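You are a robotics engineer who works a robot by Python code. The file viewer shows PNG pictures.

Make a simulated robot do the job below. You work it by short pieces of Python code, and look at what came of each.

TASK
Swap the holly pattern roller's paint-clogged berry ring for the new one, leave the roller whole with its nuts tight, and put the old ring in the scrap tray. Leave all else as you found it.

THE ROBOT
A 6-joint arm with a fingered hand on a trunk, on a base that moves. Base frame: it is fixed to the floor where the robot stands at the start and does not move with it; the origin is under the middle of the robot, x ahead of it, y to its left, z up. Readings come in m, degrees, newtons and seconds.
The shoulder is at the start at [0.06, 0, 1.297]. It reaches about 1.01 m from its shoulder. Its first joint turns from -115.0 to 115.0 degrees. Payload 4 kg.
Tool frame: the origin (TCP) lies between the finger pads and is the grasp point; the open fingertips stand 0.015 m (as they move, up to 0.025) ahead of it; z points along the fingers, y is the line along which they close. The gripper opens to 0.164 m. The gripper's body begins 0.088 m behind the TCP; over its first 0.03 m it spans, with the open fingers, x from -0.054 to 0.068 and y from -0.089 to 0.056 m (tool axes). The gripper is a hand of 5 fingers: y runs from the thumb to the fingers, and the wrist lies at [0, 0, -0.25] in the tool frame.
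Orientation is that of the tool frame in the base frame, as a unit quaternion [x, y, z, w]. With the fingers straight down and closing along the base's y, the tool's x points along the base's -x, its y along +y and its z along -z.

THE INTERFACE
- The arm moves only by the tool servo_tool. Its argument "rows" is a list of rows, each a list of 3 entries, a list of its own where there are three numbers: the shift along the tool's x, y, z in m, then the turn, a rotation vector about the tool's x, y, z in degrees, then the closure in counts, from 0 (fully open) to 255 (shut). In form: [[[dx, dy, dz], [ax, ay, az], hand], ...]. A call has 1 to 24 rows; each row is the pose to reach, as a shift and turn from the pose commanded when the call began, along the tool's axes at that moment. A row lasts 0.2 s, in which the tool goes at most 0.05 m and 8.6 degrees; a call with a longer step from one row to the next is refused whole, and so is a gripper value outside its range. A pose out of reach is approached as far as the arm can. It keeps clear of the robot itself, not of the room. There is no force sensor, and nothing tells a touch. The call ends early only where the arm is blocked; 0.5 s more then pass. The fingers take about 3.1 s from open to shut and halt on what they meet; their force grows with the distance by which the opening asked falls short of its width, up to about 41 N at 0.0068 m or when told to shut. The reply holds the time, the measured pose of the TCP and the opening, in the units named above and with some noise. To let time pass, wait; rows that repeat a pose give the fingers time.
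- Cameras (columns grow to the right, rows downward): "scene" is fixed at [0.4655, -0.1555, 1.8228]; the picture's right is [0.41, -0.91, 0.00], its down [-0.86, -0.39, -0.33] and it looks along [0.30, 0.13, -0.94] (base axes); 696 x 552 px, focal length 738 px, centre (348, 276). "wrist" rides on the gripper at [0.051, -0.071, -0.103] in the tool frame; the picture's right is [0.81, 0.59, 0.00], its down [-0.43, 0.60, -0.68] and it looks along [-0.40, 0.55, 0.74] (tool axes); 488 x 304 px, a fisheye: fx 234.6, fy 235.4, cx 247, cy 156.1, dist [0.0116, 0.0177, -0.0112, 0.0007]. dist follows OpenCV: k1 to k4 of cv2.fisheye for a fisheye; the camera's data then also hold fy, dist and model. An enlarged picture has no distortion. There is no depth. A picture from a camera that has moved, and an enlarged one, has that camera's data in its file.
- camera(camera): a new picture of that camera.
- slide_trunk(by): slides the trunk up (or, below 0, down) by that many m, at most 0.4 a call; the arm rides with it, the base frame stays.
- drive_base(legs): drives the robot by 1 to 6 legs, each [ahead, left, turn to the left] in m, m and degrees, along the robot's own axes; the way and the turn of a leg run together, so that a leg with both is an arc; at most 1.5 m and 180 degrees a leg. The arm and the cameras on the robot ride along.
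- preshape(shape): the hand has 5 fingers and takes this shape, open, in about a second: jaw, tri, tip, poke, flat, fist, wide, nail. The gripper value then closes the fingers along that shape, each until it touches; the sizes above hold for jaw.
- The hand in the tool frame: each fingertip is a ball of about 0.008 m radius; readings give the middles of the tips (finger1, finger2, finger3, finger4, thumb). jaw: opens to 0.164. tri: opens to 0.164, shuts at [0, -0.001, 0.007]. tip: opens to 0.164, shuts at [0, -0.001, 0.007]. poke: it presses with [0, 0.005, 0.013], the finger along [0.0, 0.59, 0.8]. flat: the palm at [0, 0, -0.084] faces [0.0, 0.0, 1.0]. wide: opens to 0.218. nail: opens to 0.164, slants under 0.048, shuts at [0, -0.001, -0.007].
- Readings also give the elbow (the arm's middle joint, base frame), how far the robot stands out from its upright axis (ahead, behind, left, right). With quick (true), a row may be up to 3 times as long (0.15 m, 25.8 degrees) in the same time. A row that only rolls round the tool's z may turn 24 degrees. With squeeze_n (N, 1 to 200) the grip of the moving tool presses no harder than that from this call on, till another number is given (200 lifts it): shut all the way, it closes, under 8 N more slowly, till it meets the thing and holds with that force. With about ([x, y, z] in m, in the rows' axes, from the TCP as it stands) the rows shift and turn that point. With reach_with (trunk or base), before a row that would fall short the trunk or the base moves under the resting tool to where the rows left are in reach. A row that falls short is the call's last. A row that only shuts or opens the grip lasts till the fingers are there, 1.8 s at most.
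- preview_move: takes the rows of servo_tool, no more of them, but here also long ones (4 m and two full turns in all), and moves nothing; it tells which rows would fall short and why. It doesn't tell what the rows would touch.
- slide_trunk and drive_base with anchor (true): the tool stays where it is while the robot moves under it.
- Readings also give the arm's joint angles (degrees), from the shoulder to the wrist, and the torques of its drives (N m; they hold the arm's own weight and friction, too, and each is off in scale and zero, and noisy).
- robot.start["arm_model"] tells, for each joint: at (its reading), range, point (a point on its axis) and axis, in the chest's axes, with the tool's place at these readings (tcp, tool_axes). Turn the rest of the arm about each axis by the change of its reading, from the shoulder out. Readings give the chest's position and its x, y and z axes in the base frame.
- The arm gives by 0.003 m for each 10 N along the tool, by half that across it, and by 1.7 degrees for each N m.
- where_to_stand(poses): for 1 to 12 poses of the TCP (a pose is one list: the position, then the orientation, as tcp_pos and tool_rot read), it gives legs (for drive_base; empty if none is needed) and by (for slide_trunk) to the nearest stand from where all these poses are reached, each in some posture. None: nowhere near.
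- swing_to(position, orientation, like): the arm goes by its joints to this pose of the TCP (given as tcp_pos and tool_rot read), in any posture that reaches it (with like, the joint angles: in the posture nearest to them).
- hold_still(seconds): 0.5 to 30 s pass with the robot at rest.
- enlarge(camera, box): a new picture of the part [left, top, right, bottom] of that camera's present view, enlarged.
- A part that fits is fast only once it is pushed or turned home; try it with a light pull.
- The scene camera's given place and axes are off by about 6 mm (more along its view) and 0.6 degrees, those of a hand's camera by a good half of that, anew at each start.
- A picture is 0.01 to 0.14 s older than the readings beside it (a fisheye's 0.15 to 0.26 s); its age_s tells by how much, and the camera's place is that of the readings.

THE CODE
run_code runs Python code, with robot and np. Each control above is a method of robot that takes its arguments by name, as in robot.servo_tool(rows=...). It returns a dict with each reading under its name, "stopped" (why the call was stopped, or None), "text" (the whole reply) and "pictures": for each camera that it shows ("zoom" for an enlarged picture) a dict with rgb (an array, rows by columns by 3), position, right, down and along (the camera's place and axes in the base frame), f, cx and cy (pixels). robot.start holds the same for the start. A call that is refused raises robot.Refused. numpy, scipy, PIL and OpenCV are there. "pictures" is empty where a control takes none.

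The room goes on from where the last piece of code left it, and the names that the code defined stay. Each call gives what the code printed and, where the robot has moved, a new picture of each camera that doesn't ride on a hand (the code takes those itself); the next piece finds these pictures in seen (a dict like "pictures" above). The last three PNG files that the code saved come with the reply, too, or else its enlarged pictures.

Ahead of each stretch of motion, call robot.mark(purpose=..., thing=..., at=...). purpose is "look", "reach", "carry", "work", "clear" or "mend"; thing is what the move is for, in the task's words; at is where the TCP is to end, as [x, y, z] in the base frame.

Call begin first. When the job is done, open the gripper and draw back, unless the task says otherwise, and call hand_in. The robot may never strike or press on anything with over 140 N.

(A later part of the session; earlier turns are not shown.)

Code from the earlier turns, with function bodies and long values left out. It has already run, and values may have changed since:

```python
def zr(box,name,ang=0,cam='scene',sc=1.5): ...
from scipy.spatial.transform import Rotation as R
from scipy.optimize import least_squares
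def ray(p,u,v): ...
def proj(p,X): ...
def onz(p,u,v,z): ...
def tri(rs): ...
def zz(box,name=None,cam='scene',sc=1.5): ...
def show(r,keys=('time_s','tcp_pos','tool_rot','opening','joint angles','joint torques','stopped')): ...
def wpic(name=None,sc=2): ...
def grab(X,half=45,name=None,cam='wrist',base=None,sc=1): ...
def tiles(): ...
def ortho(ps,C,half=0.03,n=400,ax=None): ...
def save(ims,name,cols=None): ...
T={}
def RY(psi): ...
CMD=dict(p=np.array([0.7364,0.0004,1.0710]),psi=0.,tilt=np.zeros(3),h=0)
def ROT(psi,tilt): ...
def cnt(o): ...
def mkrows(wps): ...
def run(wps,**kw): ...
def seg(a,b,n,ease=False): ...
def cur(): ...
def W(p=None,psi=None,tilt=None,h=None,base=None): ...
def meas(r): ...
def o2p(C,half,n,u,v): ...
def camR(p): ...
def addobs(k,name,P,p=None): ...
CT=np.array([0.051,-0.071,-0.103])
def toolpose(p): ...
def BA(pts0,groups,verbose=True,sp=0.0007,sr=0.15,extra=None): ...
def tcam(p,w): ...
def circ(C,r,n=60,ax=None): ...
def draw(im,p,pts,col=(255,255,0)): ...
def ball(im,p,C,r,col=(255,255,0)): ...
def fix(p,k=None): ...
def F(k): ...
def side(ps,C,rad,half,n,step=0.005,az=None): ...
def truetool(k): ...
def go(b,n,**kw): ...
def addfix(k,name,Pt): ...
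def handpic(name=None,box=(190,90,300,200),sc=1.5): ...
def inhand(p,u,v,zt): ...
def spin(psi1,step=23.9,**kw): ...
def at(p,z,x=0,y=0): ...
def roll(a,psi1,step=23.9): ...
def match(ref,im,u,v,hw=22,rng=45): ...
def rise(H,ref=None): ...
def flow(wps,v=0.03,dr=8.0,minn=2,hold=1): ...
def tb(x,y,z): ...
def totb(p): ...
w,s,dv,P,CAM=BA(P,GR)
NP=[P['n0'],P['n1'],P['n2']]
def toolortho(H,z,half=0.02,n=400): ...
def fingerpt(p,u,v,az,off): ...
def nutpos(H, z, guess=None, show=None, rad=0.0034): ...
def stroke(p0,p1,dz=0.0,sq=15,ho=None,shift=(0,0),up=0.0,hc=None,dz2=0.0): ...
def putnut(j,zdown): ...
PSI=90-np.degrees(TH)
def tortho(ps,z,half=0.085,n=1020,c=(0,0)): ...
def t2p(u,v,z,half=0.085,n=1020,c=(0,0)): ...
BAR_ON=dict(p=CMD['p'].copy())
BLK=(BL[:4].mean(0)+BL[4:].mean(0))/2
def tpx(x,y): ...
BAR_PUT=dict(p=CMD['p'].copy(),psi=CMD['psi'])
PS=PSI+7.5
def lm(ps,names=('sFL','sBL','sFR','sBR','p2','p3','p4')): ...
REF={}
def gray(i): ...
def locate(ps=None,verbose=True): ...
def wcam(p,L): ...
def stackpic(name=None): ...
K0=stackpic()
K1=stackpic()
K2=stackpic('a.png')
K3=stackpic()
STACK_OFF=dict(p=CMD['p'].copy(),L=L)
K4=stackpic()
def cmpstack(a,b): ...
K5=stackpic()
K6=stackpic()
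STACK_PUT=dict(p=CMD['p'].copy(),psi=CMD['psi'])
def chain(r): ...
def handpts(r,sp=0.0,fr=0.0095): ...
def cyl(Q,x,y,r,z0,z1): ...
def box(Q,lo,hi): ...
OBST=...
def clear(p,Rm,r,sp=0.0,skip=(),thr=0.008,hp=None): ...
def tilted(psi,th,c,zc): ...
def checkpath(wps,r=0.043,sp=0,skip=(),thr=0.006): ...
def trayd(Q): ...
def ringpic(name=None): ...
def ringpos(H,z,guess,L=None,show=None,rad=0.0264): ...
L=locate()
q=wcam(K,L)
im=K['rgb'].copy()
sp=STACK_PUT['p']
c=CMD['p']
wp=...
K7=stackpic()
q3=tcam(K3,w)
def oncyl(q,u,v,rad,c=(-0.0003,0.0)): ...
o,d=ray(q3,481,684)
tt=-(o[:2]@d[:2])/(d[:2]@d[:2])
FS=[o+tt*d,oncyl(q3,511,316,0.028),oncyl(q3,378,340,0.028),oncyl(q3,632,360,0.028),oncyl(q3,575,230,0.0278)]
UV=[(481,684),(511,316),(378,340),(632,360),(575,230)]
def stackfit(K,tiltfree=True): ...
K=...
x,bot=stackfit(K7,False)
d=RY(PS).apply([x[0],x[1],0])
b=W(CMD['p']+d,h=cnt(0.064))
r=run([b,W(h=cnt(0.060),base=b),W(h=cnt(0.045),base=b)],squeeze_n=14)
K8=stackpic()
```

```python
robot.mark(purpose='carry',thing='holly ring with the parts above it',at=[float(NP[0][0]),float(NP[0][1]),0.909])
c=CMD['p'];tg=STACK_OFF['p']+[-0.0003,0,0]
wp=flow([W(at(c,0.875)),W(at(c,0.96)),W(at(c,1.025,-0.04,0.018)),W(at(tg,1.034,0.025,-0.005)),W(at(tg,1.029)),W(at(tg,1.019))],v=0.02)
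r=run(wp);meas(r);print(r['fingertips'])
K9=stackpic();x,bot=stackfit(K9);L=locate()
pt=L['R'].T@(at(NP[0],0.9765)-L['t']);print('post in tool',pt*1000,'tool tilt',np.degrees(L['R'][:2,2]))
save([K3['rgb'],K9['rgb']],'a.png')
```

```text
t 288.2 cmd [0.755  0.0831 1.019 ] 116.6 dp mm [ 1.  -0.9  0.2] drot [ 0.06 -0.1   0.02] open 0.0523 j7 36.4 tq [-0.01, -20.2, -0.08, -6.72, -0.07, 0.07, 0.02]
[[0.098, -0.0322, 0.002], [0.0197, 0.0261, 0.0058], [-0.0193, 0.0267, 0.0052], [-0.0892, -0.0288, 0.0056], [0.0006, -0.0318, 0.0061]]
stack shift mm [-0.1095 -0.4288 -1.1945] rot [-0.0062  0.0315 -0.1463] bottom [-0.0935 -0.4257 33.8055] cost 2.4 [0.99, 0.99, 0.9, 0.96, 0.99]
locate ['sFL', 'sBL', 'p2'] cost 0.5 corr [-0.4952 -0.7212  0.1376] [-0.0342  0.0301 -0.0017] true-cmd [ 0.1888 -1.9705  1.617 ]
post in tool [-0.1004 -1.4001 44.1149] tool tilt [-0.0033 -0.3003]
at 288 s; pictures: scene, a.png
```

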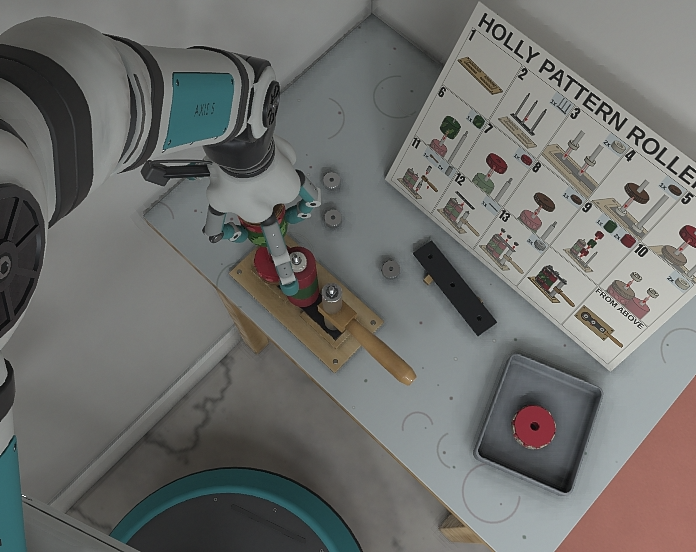

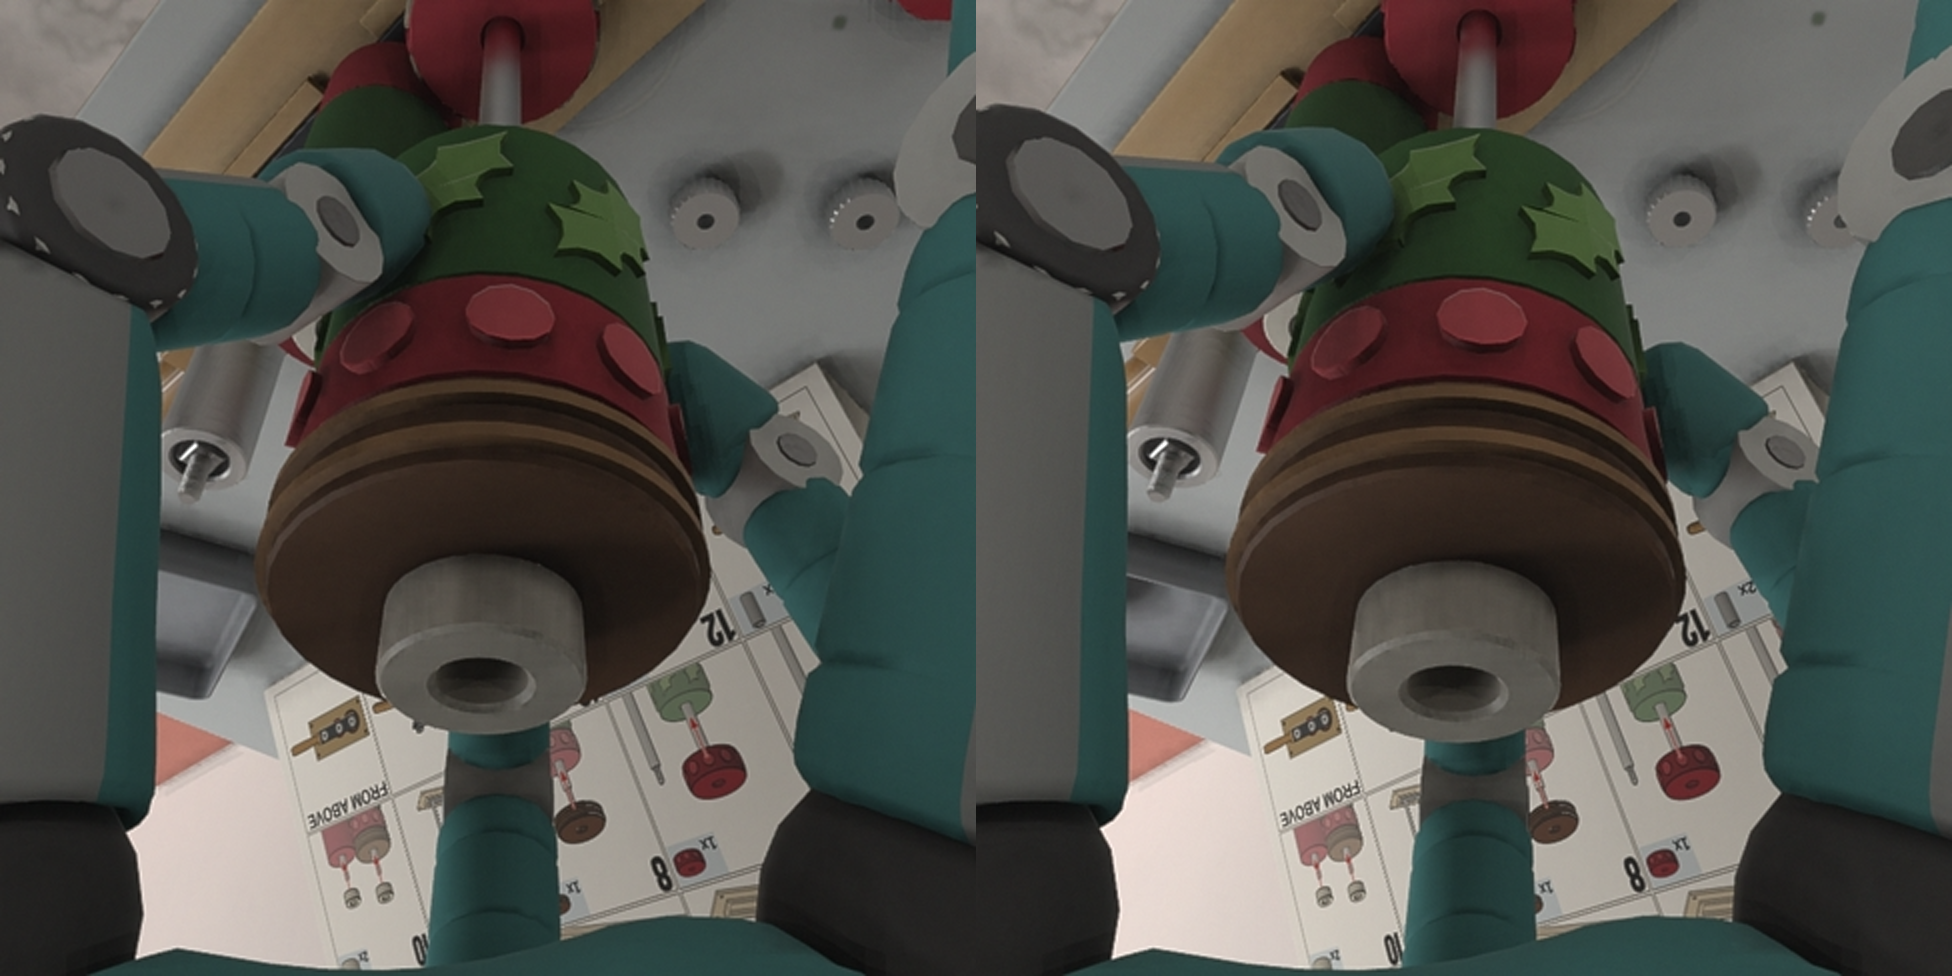

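```python
r=run(flow([W(at(CMD['p'],0.985))],v=0.004));meas(r)
K10=stackpic();x,bot=stackfit(K10);L=locate()
pt=L['R'].T@(at(NP[0],0.9765)-L['t']);print('post in tool',pt*1000)
if x[2]>-0.003 and abs(x[3:5]).max()<0.03:
    r=run(flow([W(at(CMD['p'],0.94))],v=0.004));meas(r)
    K11=stackpic();x,bot=stackfit(K11);L=locate();print('post in tool',L['R'].T@(at(NP[0],0.9765)-L['t'])*1000)
    save([K10['rgb'],K11['rgb']],'a.png')
else: save(K10['rgb'],'a.png')
```

```text
t 290.5 cmd [0.755  0.0831 0.985 ] 116.6 dp mm [-0.1 -1.   2.3] drot [ 0.06 -0.1   0.02] open 0.0511 j7 36.4 tq [0.23, -20.84, -0.27, -5.22, -0.18, 0.26, 0.02]
stack shift mm [-0.1514 -1.0624 -1.1385] rot [0.3412 0.6277 0.499 ] bottom [ 0.167  -1.2337 33.8593] cost 24.9 [0.99, 0.98, 0.9, 0.87, 0.98]
locate ['sFL', 'sBL', 'p2', 'p3'] cost 1.3 corr [-0.7082 -0.7714 -0.1398] [-0.0382  0.0377  0.0687] true-cmd [-1.3324 -1.981   1.1063]
post in tool [0.4131 0.0296 9.6051]
t 293.4 cmd [0.755  0.0831 0.94  ] 116.6 dp mm [-0.5 -1.6  2.9] drot [ 0.06 -0.1   0.02] open 0.049 j7 36.4 tq [0.7, -21.06, -0.3, -4.62, -0.28, 0.42, 0.06]
stack shift mm [-0.2357 -0.6786 -0.8308] rot [0.8727 0.1662 0.4431] bottom [-0.1499 -1.12   34.1657] cost 2.9 [0.97, 0.96, 0.93, 0.93, 0.98]
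locate ['sFL', 'sBL', 'p3'] cost 1.0 corr [-1.3559 -0.2518  0.6039] [-0.0158  0.0167  0.0203] true-cmd [-1.7977 -2.3518  1.6358]
post in tool [  0.8331   0.4097 -34.8654]
at 293 s; pictures: scene, a.png
```

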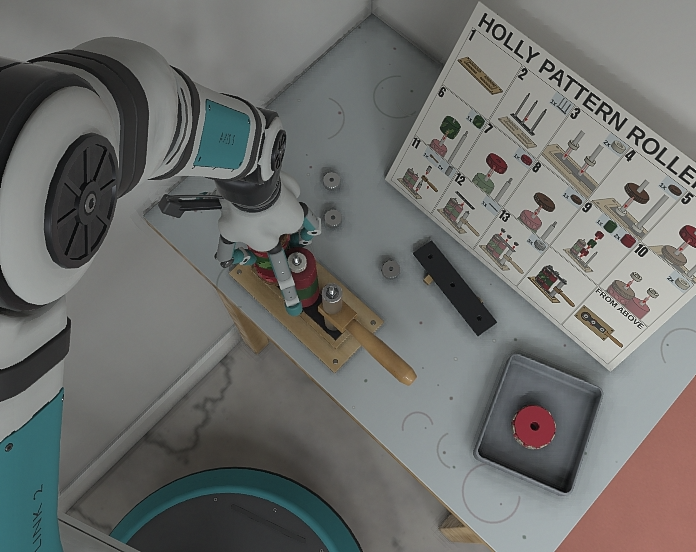

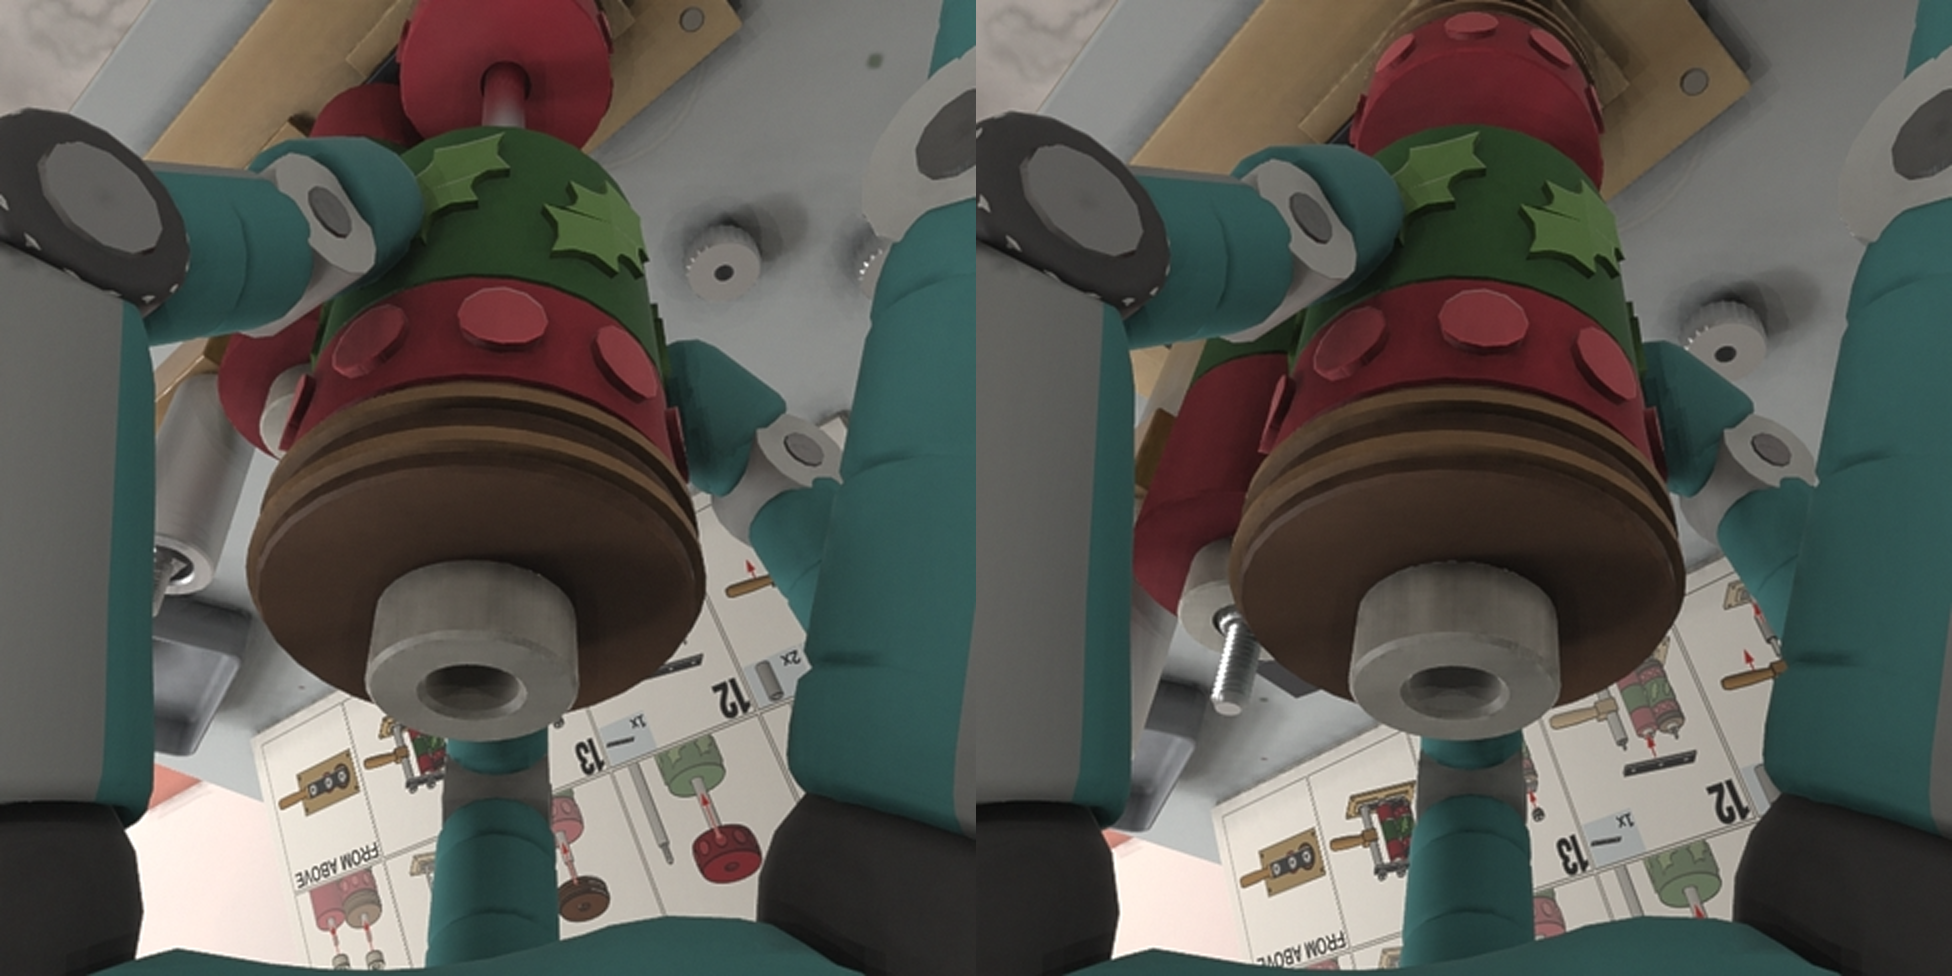

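```python
c=CMD['p']+[0.0011,0.0005,0]
r=run(flow([W(at(c,0.933)),W(at(c,0.9078))],v=0.0035));meas(r)
K12=stackpic();x,bot=stackfit(K12);L=locate();print('post in tool',L['R'].T@(at(NP[0],0.9765)-L['t'])*1000)
save([K1['rgb'],K12['rgb']],'a.png')
```

```text
t 296.0 cmd [0.7561 0.0836 0.9078] 116.6 dp mm [-1.7 -0.5  2.3] drot [-0.04 -0.16  0.02] open 0.0477 j7 36.6 tq [-0.33, -19.75, -0.18, -4.33, -0.11, -0.04, 0.02]
stack shift mm [-0.5225 -1.7507 -1.4748] rot [ 0.7598 -0.7544 -0.0956] bottom [-0.9046 -2.1349 33.5201] cost 17.9 [0.56, 0.98, 0.84, 0.89, 0.98]
locate ['sFL', 'sBL'] cost 0.4 corr [ 0.0068 -0.0309 -0.7635] [-0.0049  0.0084 -0.0299] true-cmd [-1.51   -1.9352  2.8662]
post in tool [ -0.6614  -0.4109 -65.8333]
at 296 s; pictures: scene, a.png
```

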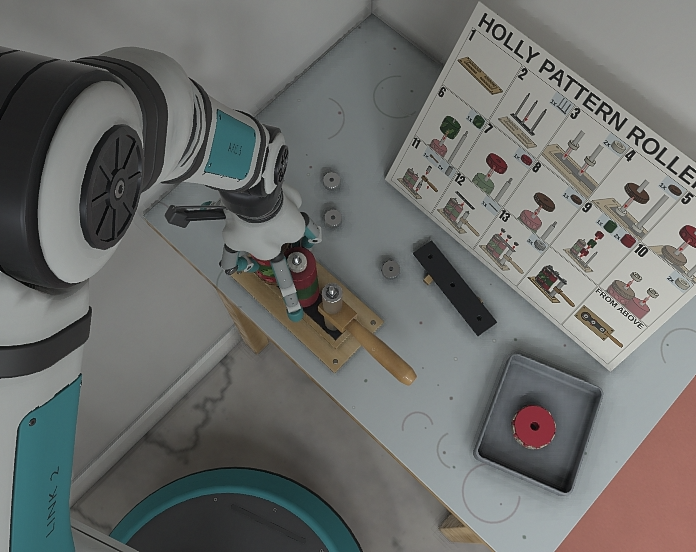

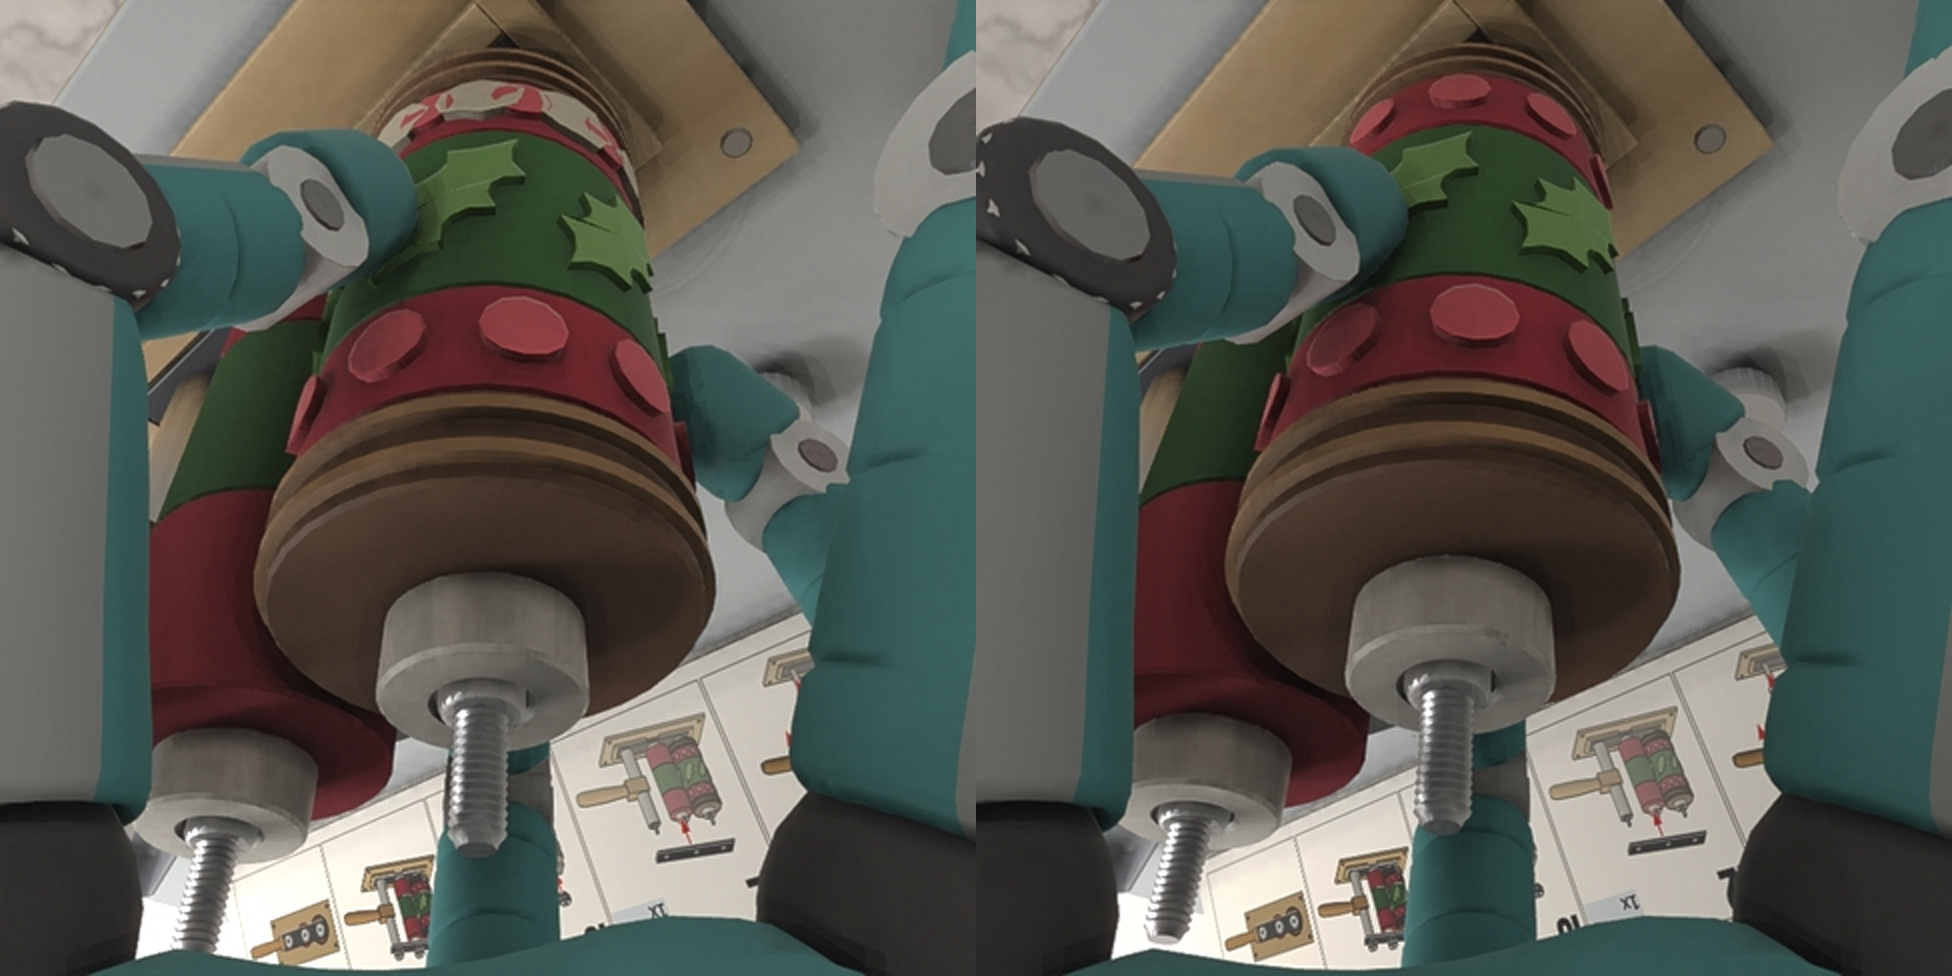

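```python
robot.mark(purpose='clear',thing='holly ring with the parts above it',at=[float(CMD['p'][0]),float(CMD['p'][1]),1.0])
r=run([W(h=cnt(0.072))]);meas(r)
K13=stackpic()
bp=BAR_PUT['p'];c=CMD['p'];pb=BAR_PUT['psi']
robot.mark(purpose='reach',thing='top bar',at=[float(x) for x in bp])
wp=flow([W(at(c,0.94)),W(at(c,1.003)),W(at(c,1.02,0.06,-0.04)),W(at(bp,0.985,-0.01,0.03),psi=pb,h=cnt(0.056)),W(at(bp,0.91),psi=pb,h=cnt(0.056)),W(at(bp,0.852),psi=pb,h=cnt(0.056))],v=0.028)
del OBST['stack'],OBST['new']
checkpath(wp,0.04,0,thr=0.005)
r=run(wp);meas(r)
T[21]=tiles();L=locate()
save([K0['rgb'],K13['rgb']],'a.png')
save([ortho(F(16),at(BLK,0.832),0.09,720),ortho([wcam(p,L) for p in T[21]],at(BLK,0.832),0.09,720)],'b.png')
```

```text
t 297.7 cmd [0.7561 0.0836 0.9078] 116.6 dp mm [-0.3 -0.6  0.6] drot [ 0.06 -0.1   0.02] open 0.0712 j7 36.6 tq [-0.27, -21.88, -0.06, -4.81, -0.16, 0.0, 0.04]
t 302.6 cmd [ 0.8367 -0.1589  0.852 ] 121.1 dp mm [-2.2 -1.2  0.1] drot [ 0.16 -0.04 -0.21] open 0.056 j7 15.0 tq [-0.38, -26.32, -0.14, -5.55, -0.2, -0.03, 0.11]
locate ['p1'] cost 1.0 corr [ 1.6766 -0.8684  0.0604] [-0.0063 -0.0083  0.0058] true-cmd [-0.5142 -3.4245  1.6332]
at 303 s; pictures: scene, a.png, b.png
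```

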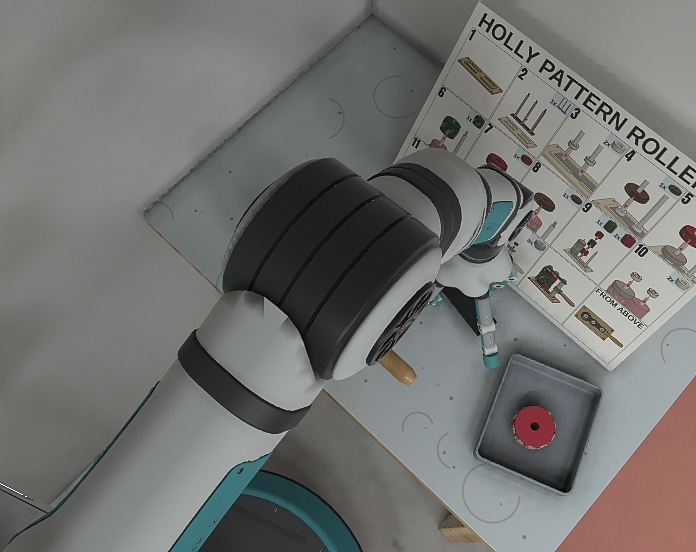

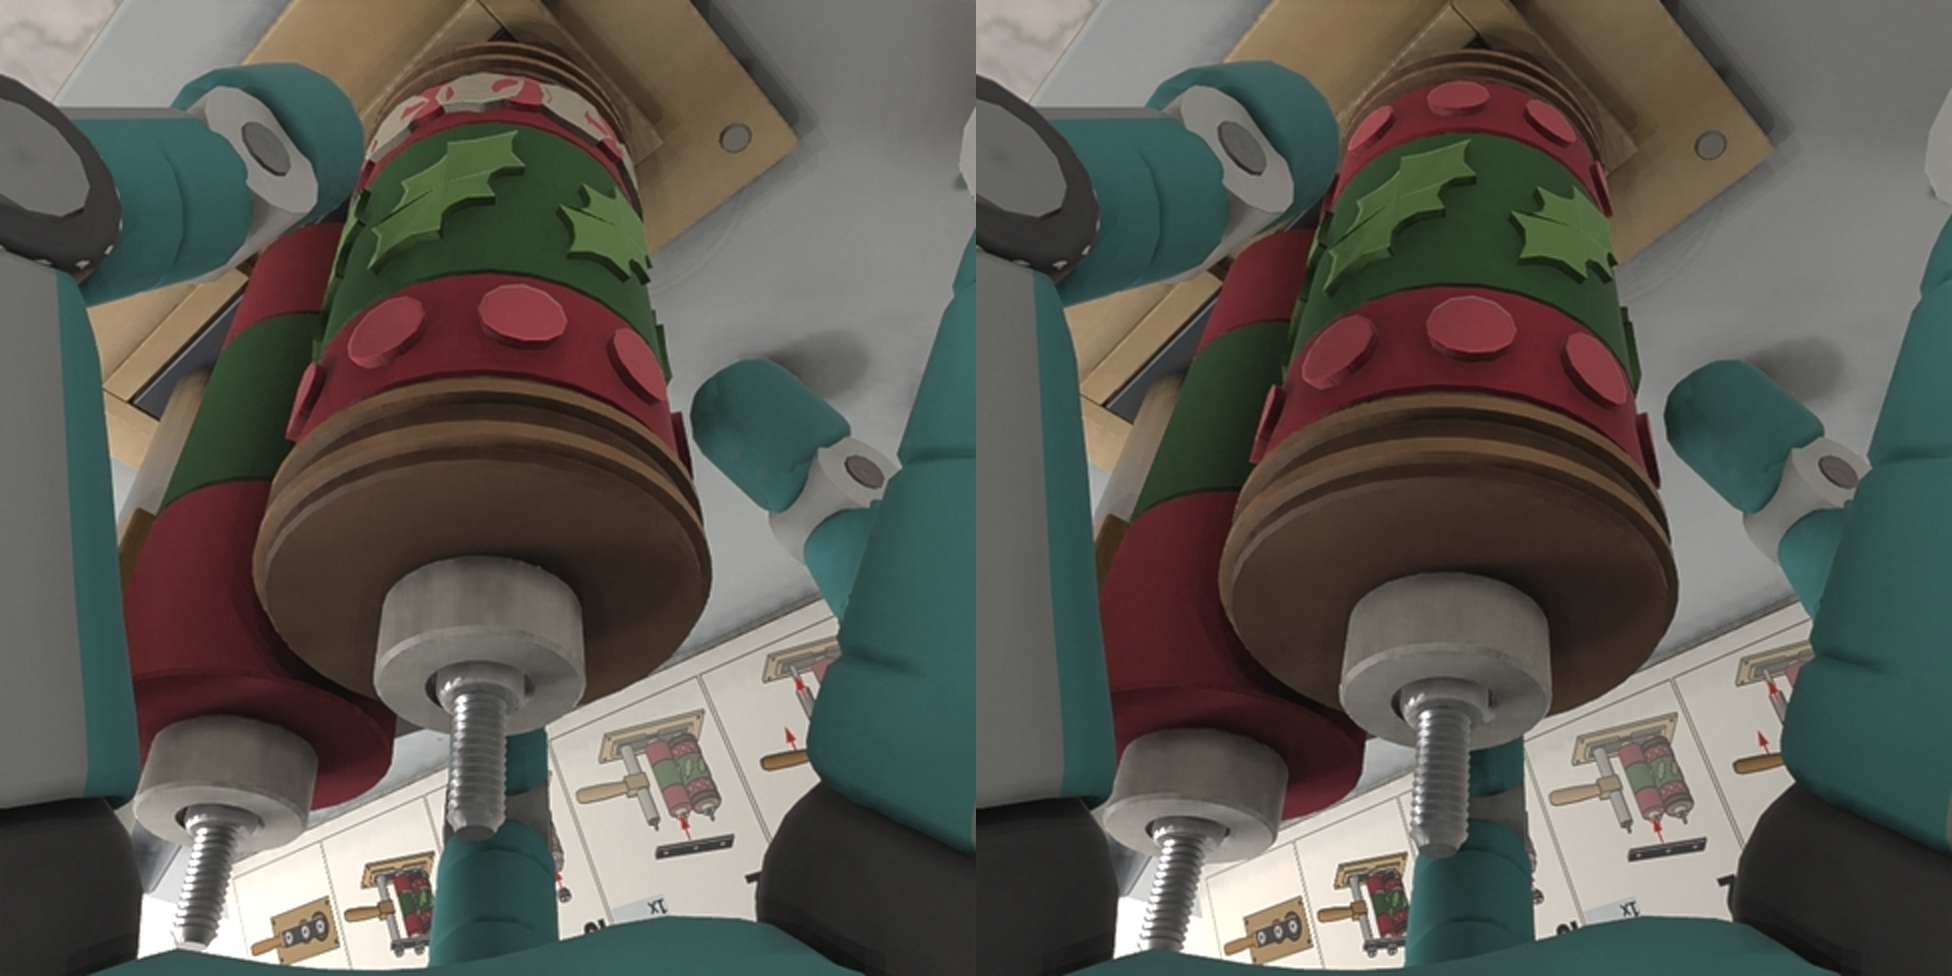

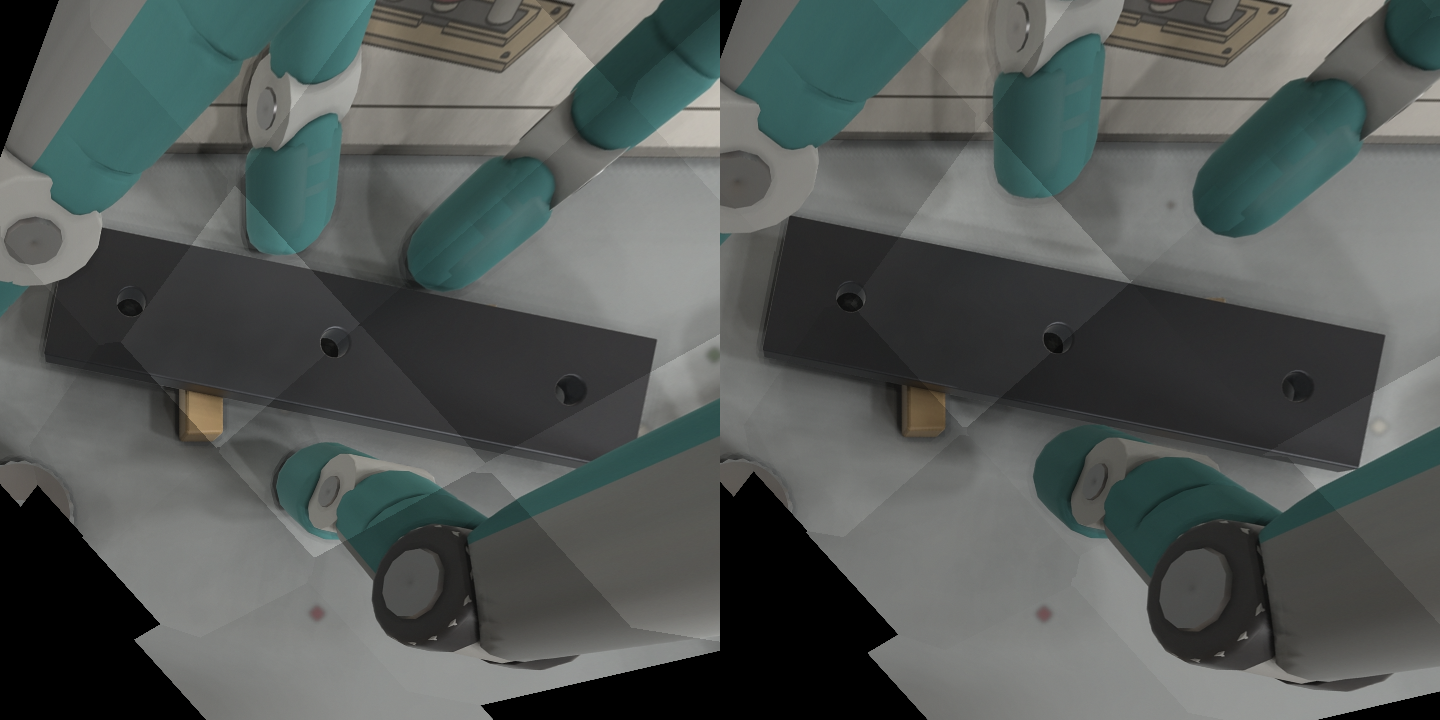

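```python
b=W(at(CMD['p'],0.8345)+[-0.0003,0.0003,0],h=cnt(0.050))
wp=flow([b],v=0.007,hold=0)+[W(h=cnt(0.029),base=b)]
r=run(wp,squeeze_n=14);meas(r);print(r['fingertips'])
T[22]=tiles()
robot.mark(purpose='carry',thing='top bar',at=[float(x) for x in BAR_ON['p']])
c=CMD['p'];tg=BAR_ON['p']
wp=flow([W(at(c,0.855)),W(at(c,0.95),psi=pb-3),W(at(c,1.005,-0.05,0.06),psi=PSI+2),W(at(tg,1.01,0.015,-0.01),psi=PSI),W(at(tg,1.0),psi=PSI),W(at(tg,0.9895),psi=PSI)],v=0.026)
r=run(wp);meas(r);print(r['fingertips'])
T[23]=tiles();L=locate()
save(tortho(T[22],0.0035),'a.png');save(tortho(T[23],0.0035),'b.png')
for j in range(3):print('stud',j,L['R'].T@(at(NP[j],0.9765)-L['t'])*1000)
```

```text
t 304.9 cmd [ 0.8364 -0.1586  0.8345] 121.1 dp mm [-1.6 -0.8  0.5] drot [ 0.16 -0.04 -0.21] open 0.0366 j7 15.0 tq [-0.14, -26.18, -0.16, -6.09, -0.13, 0.03, 0.04]
[[0.104, -0.0336, -0.002], [0.0132, 0.0199, 0.0066], [-0.013, 0.02, 0.0047], [-0.1033, -0.034, -0.0024], [0.0004, -0.0246, 0.0053]]
t 309.2 cmd [0.7401 0.0284 0.9895] 109.1 dp mm [-0.1  0.3  1.1] drot [ 0.23 -0.12  0.24] open 0.0352 j7 22.8 tq [0.28, -19.87, -0.28, -5.42, -0.15, -0.08, 0.01]
[[0.0996, -0.0333, -0.0003], [0.0143, 0.0193, 0.0052], [-0.0138, 0.0188, 0.0057], [-0.093, -0.0297, 0.0042], [0.0004, -0.0246, 0.0053]]
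locate ['sFR', 'p7'] cost 0.7 corr [-1.3616  0.018  -0.5068] [ 0.019   0.0659 -0.0309] true-cmd [-0.2808 -0.5866  0.2454]
stud 0 [55.2928 -4.5793 13.0912]
stud 1 [ 2.8946 -4.2052 13.2476]
stud 2 [-57.4292  -3.8575  13.4279]
at 309 s; pictures: scene, a.png, b.png
```

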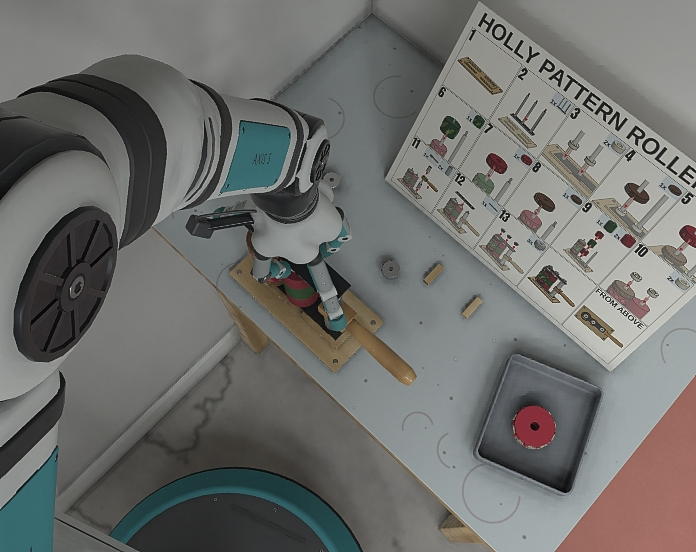

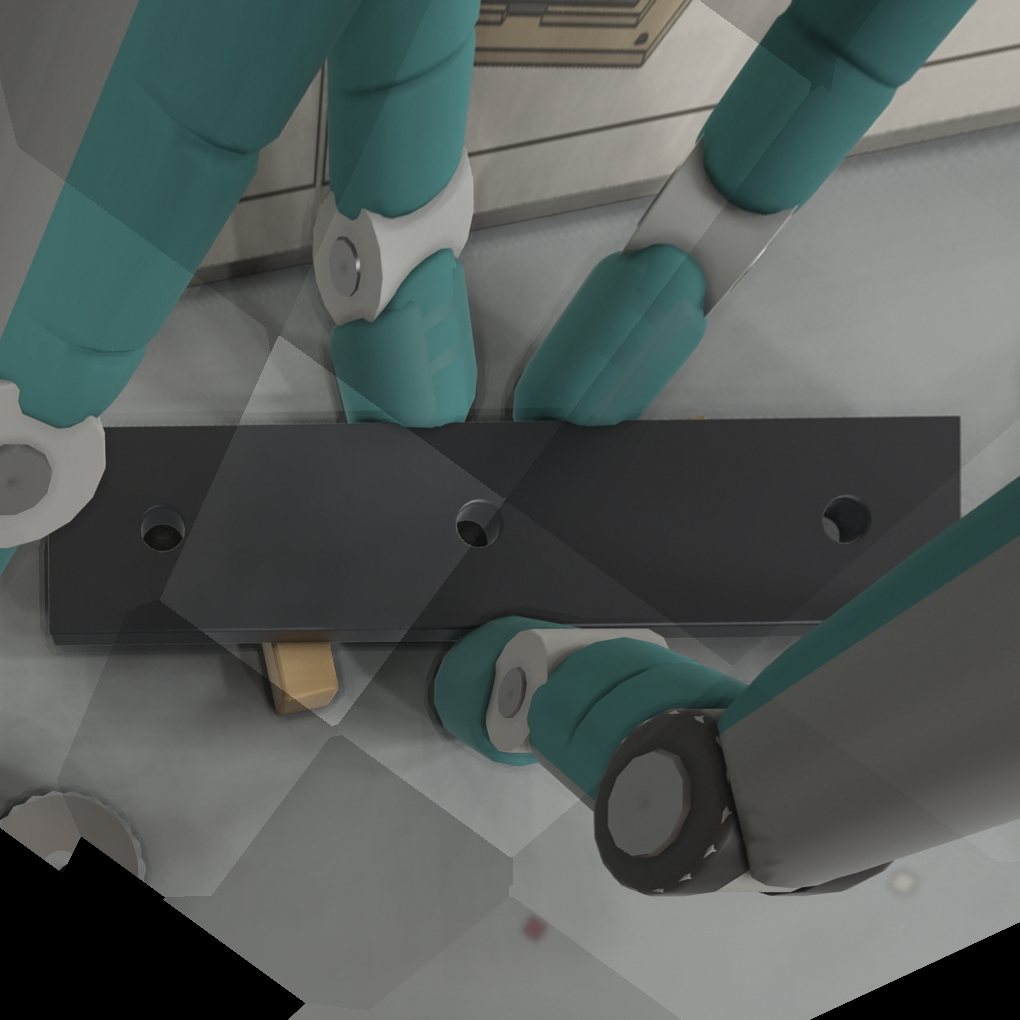

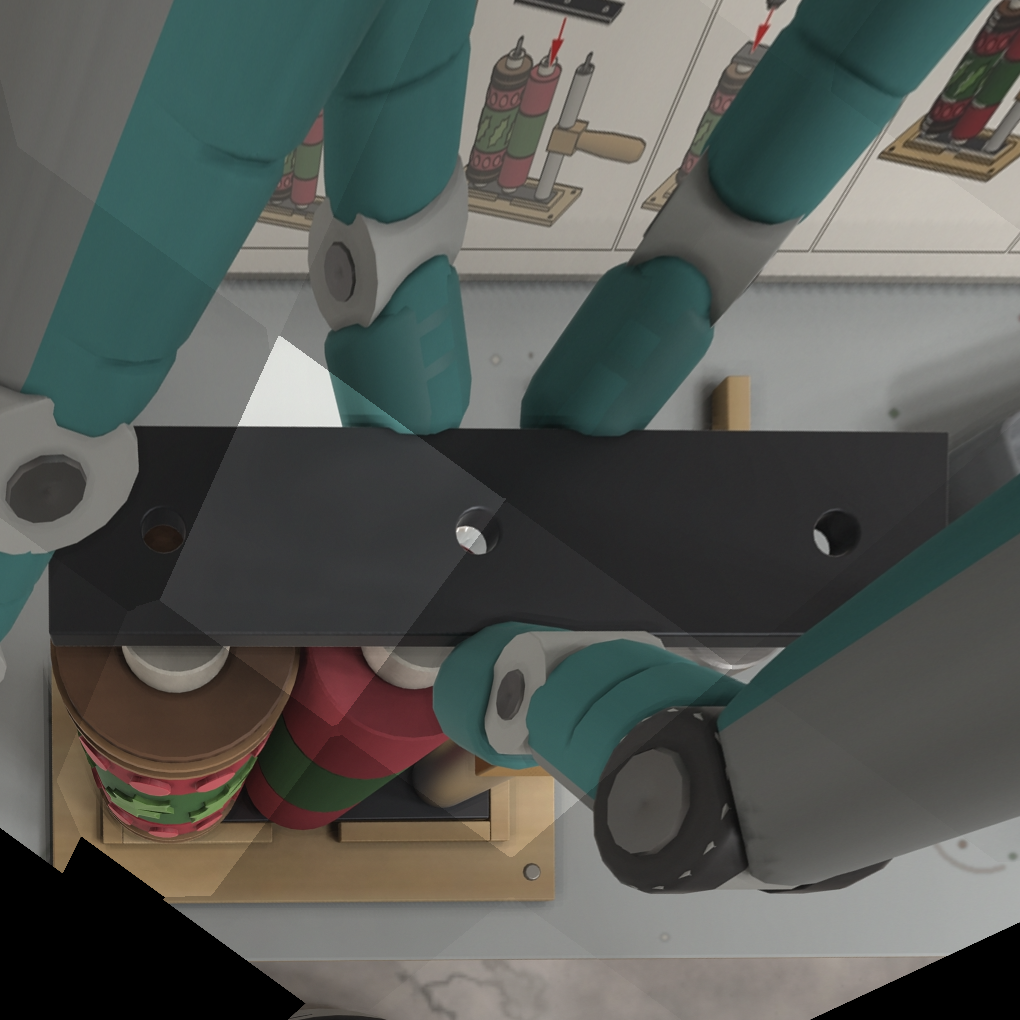

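```python
HX=np.array([0.0524,0,-0.0603])
def barfit(holes,top,bot,rend,lend,z=0.0035):
    o=CT+w[:3]
    def back(uv,x):
        Rb=R.from_rotvec(x[3:]);n=Rb.apply([0,0,1.]);d=t2p(*uv,z)-o;t=((x[:3]-o)@n)/(d@n)
        return Rb.inv().apply(o+t*d-x[:3])
    def res(x):
        e=[]
        for uv,hx in zip(holes,HX): b=back(uv,x);e+=[b[0]-hx,b[1]]
        e+=[back(uv,x)[1]-0.01685 for uv in top]+[back(uv,x)[1]+0.01685 for uv in bot]
        e+=[back(uv,x)[0]+0.0793 for uv in rend]+[back(uv,x)[0]-0.0714 for uv in lend]
        return np.r_[np.array(e)/0.00012,x[3]/np.radians(1.5)]
    so=least_squares(res,np.array([0.005,-0.002,z,0,0,0]),x_scale=0.001);x=so.x
    sd=np.sqrt(np.diag(np.linalg.inv(so.jac.T@so.jac)))
    print('bar',x[:3]*1000,np.degrees(x[3:]),'sd',sd[:3]*1000,np.degrees(sd[3:]),'cost %.1f'%so.cost)
    Hh=np.array([x[:3]+R.from_rotvec(x[3:]).apply([hx,0,0.0045]) for hx in HX]);print('hole bottoms',Hh*1000);return x,Hh
print('view22');barfit([(162.5,528.5),(478.5,524),(846,519.5)],[(110,427.5),(960,417)],[(52,632),(800,622)],[(960,417),(960,510)],[(49,560),(51,630)])
print('view13');barfit([(163,525.5),(479.5,525),(845,524.5)],[(125,423),(958,422)],[(50,628),(800,626)],[(958,422),(958,515)],[(49,580),(49,628)],0.004)
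print('now');xb,Hh=barfit([(163.5,529),(478,530.5),(836.5,533)],[(140,427),(948,433)],[(50,633),(800,634)],[(948,433),(948,520)],[(49.5,570),(49.5,633)])
ps=[wcam(p,L) for p in T[23]+[grab(P[g],30) for g in ('sFR','p6','p8','sFL')]]
save(lm(ps,('sFR','p7','p8','p6','sFL','p3'))+[ortho(ps,at(NP[0],0.962),0.016,200),ortho(ps,at(NP[1],0.962),0.016,200)],'a.png',4)
```

```text
view22
bar [ 5.4082 -2.7921  2.927 ] [-0.0735 -0.2957 -0.5478] sd [0.061  0.109  0.1561] [0.2611 0.118  0.0872] cost 5.0
hole bottoms [[ 57.7819  -3.287    7.6976]
 [  5.385   -2.7862   7.4269]
 [-54.9115  -2.21     7.1154]]
view13
bar [ 5.3646 -3.0019  3.2022] [-0.1412  0.1157 -0.1837] sd [0.0607 0.1109 0.1591] [0.259  0.1193 0.0881] cost 2.5
hole bottoms [[ 57.7733  -3.159    7.5966]
 [  5.3737  -2.9908   7.7022]
 [-54.9259  -2.7973   7.8237]]
now
bar [ 5.2902 -3.6487  3.353 ] [-0.483   0.733  -0.2029] sd [0.0606 0.1105 0.1596] [0.2658 0.1184 0.0862] cost 4.1
hole bottoms [[ 57.7432  -3.7993   7.1829]
 [  5.3478  -3.6109   7.8525]
 [-54.9469  -3.3941   8.6229]]
at 309 s; pictures: a.png
```

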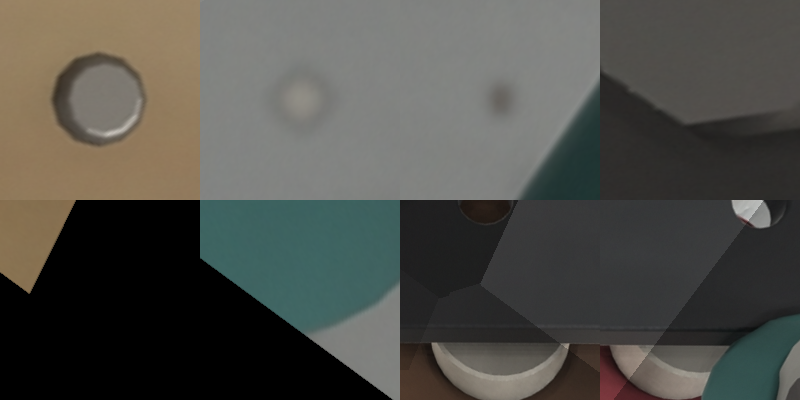

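```python
REF['p8']=ortho(F(9),o2p(P['p8'],.008,200,100,100),0.0048,60)
Rc=RY(PSI);d=Rc.apply([-0.0021,-0.0006,0.0025]);tB=Rc.apply([0,-0.7,0])
b=W(CMD['p']+d,tilt=tB)
r=run(seg(cur(),b,3,True)+[b]);meas(r)
T[24]=tiles();L=locate()
save(tortho(T[24],0.0035),'b.png')
for j in range(3):print('stud',j,L['R'].T@(at(NP[j],0.9765)-L['t'])*1000)
```

```text
t 310.4 cmd [0.7389 0.0266 0.987 ] 109.1 dp mm [-1.7 -1.1 -0.3] drot [0.21 0.01 0.08] open 0.0345 j7 23.8 tq [-0.4, -19.88, -0.2, -5.34, -0.13, -0.05, 0.11]
locate ['sFR', 'p7'] cost 1.4 corr [-0.7036 -1.0582 -0.4231] [0.0021 0.1718 0.0719] true-cmd [-0.3323 -1.7659  0.2768]
stud 0 [58.6783 -3.9202  9.8624]
stud 1 [ 6.2852 -3.8947 10.6988]
stud 2 [-54.0322  -3.9484  11.6622]
at 310 s; pictures: scene, b.png
```

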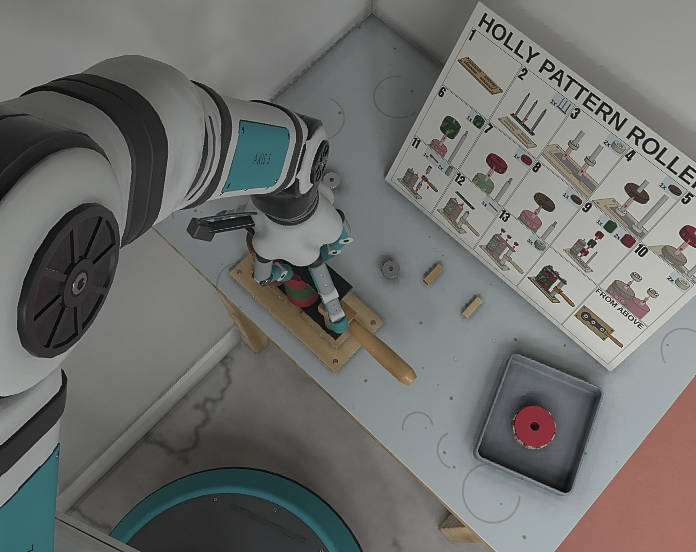

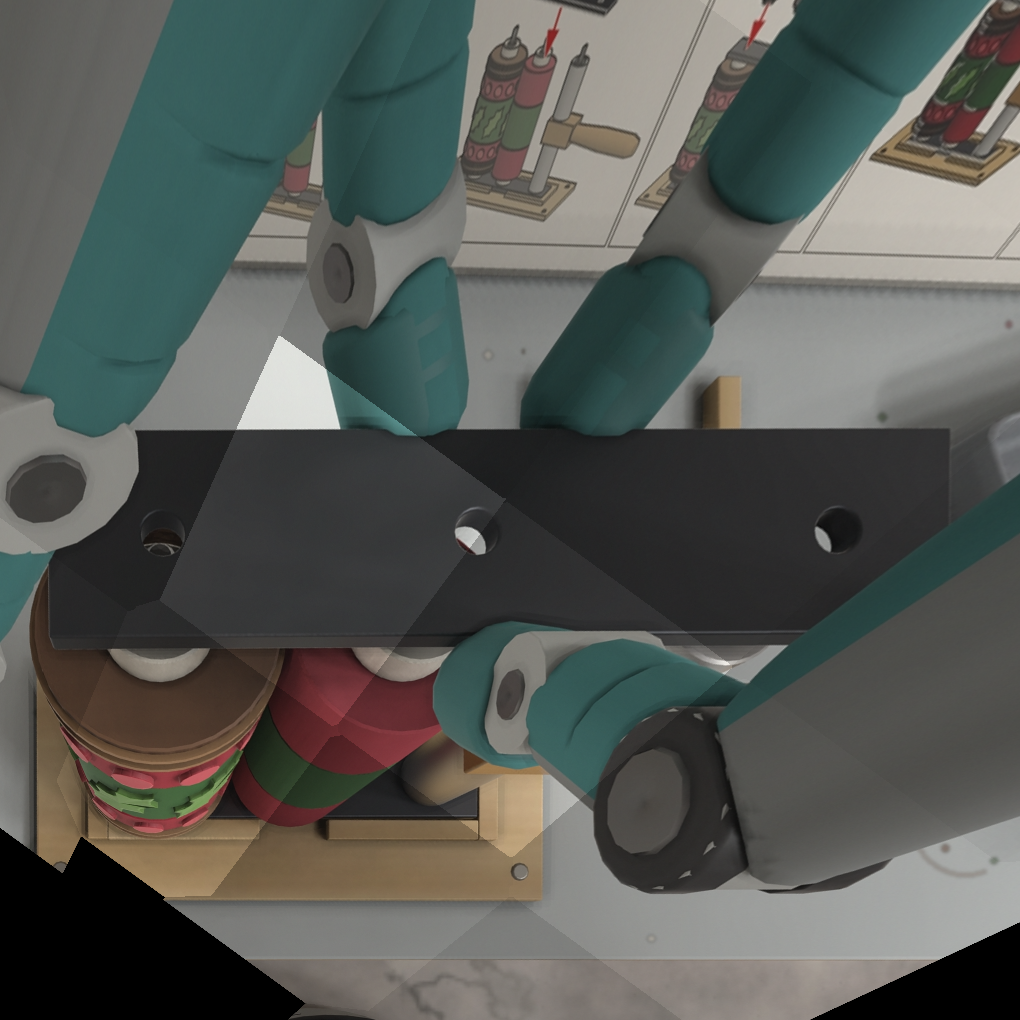

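```python
xb,Hh=barfit([(162,532),(477,531),(838,529.5)],[(140,430.5),(949,429)],[(50,636),(800,631)],[(949,429),(949,520)],[(48.5,570),(50,636)])
b=W(CMD['p']+Rc.apply([0.0004,-0.0002,0.001]),psi=PSI+0.6)
wp=seg(cur(),b,2)+seg(b,W(b[0]-[0,0,0.0075],base=b),5);wp+=[wp[-1]]
r=run(wp);meas(r)
T[25]=tiles();L=locate()
save(tortho(T[25],0.0035),'b.png')
for j in range(3):print('stud',j,L['R'].T@(at(NP[j],0.9765)-L['t'])*1000)
```

```text
bar [ 5.4637 -3.6686  3.3227] [-0.251   0.4741 -0.5448] sd [0.0607 0.1096 0.1591] [0.2636 0.1186 0.0862] cost 5.0
hole bottoms [[ 57.8968  -4.1482   7.39  ]
 [  5.501   -3.649    7.8225]
 [-54.7942  -3.0746   8.3202]]
t 312.2 cmd [0.7388 0.027  0.9785] 109.7 dp mm [-1.6 -2.   1.2] drot [ 0.19 -0.15  0.05] open 0.0342 j7 24.4 tq [-0.01, -19.33, -0.15, -5.27, -0.11, 0.13, -0.02]
locate ['sFR', 'p7'] cost 0.5 corr [-1.0359 -0.1438  0.5436] [-0.0189  0.0319  0.0064] true-cmd [-1.2518 -2.0357  0.4426]
stud 0 [58.6607 -3.6866  1.4864]
stud 1 [ 6.272  -3.0406  2.3465]
stud 2 [-54.0414  -2.38     3.3369]
at 312 s; pictures: scene, b.png
```

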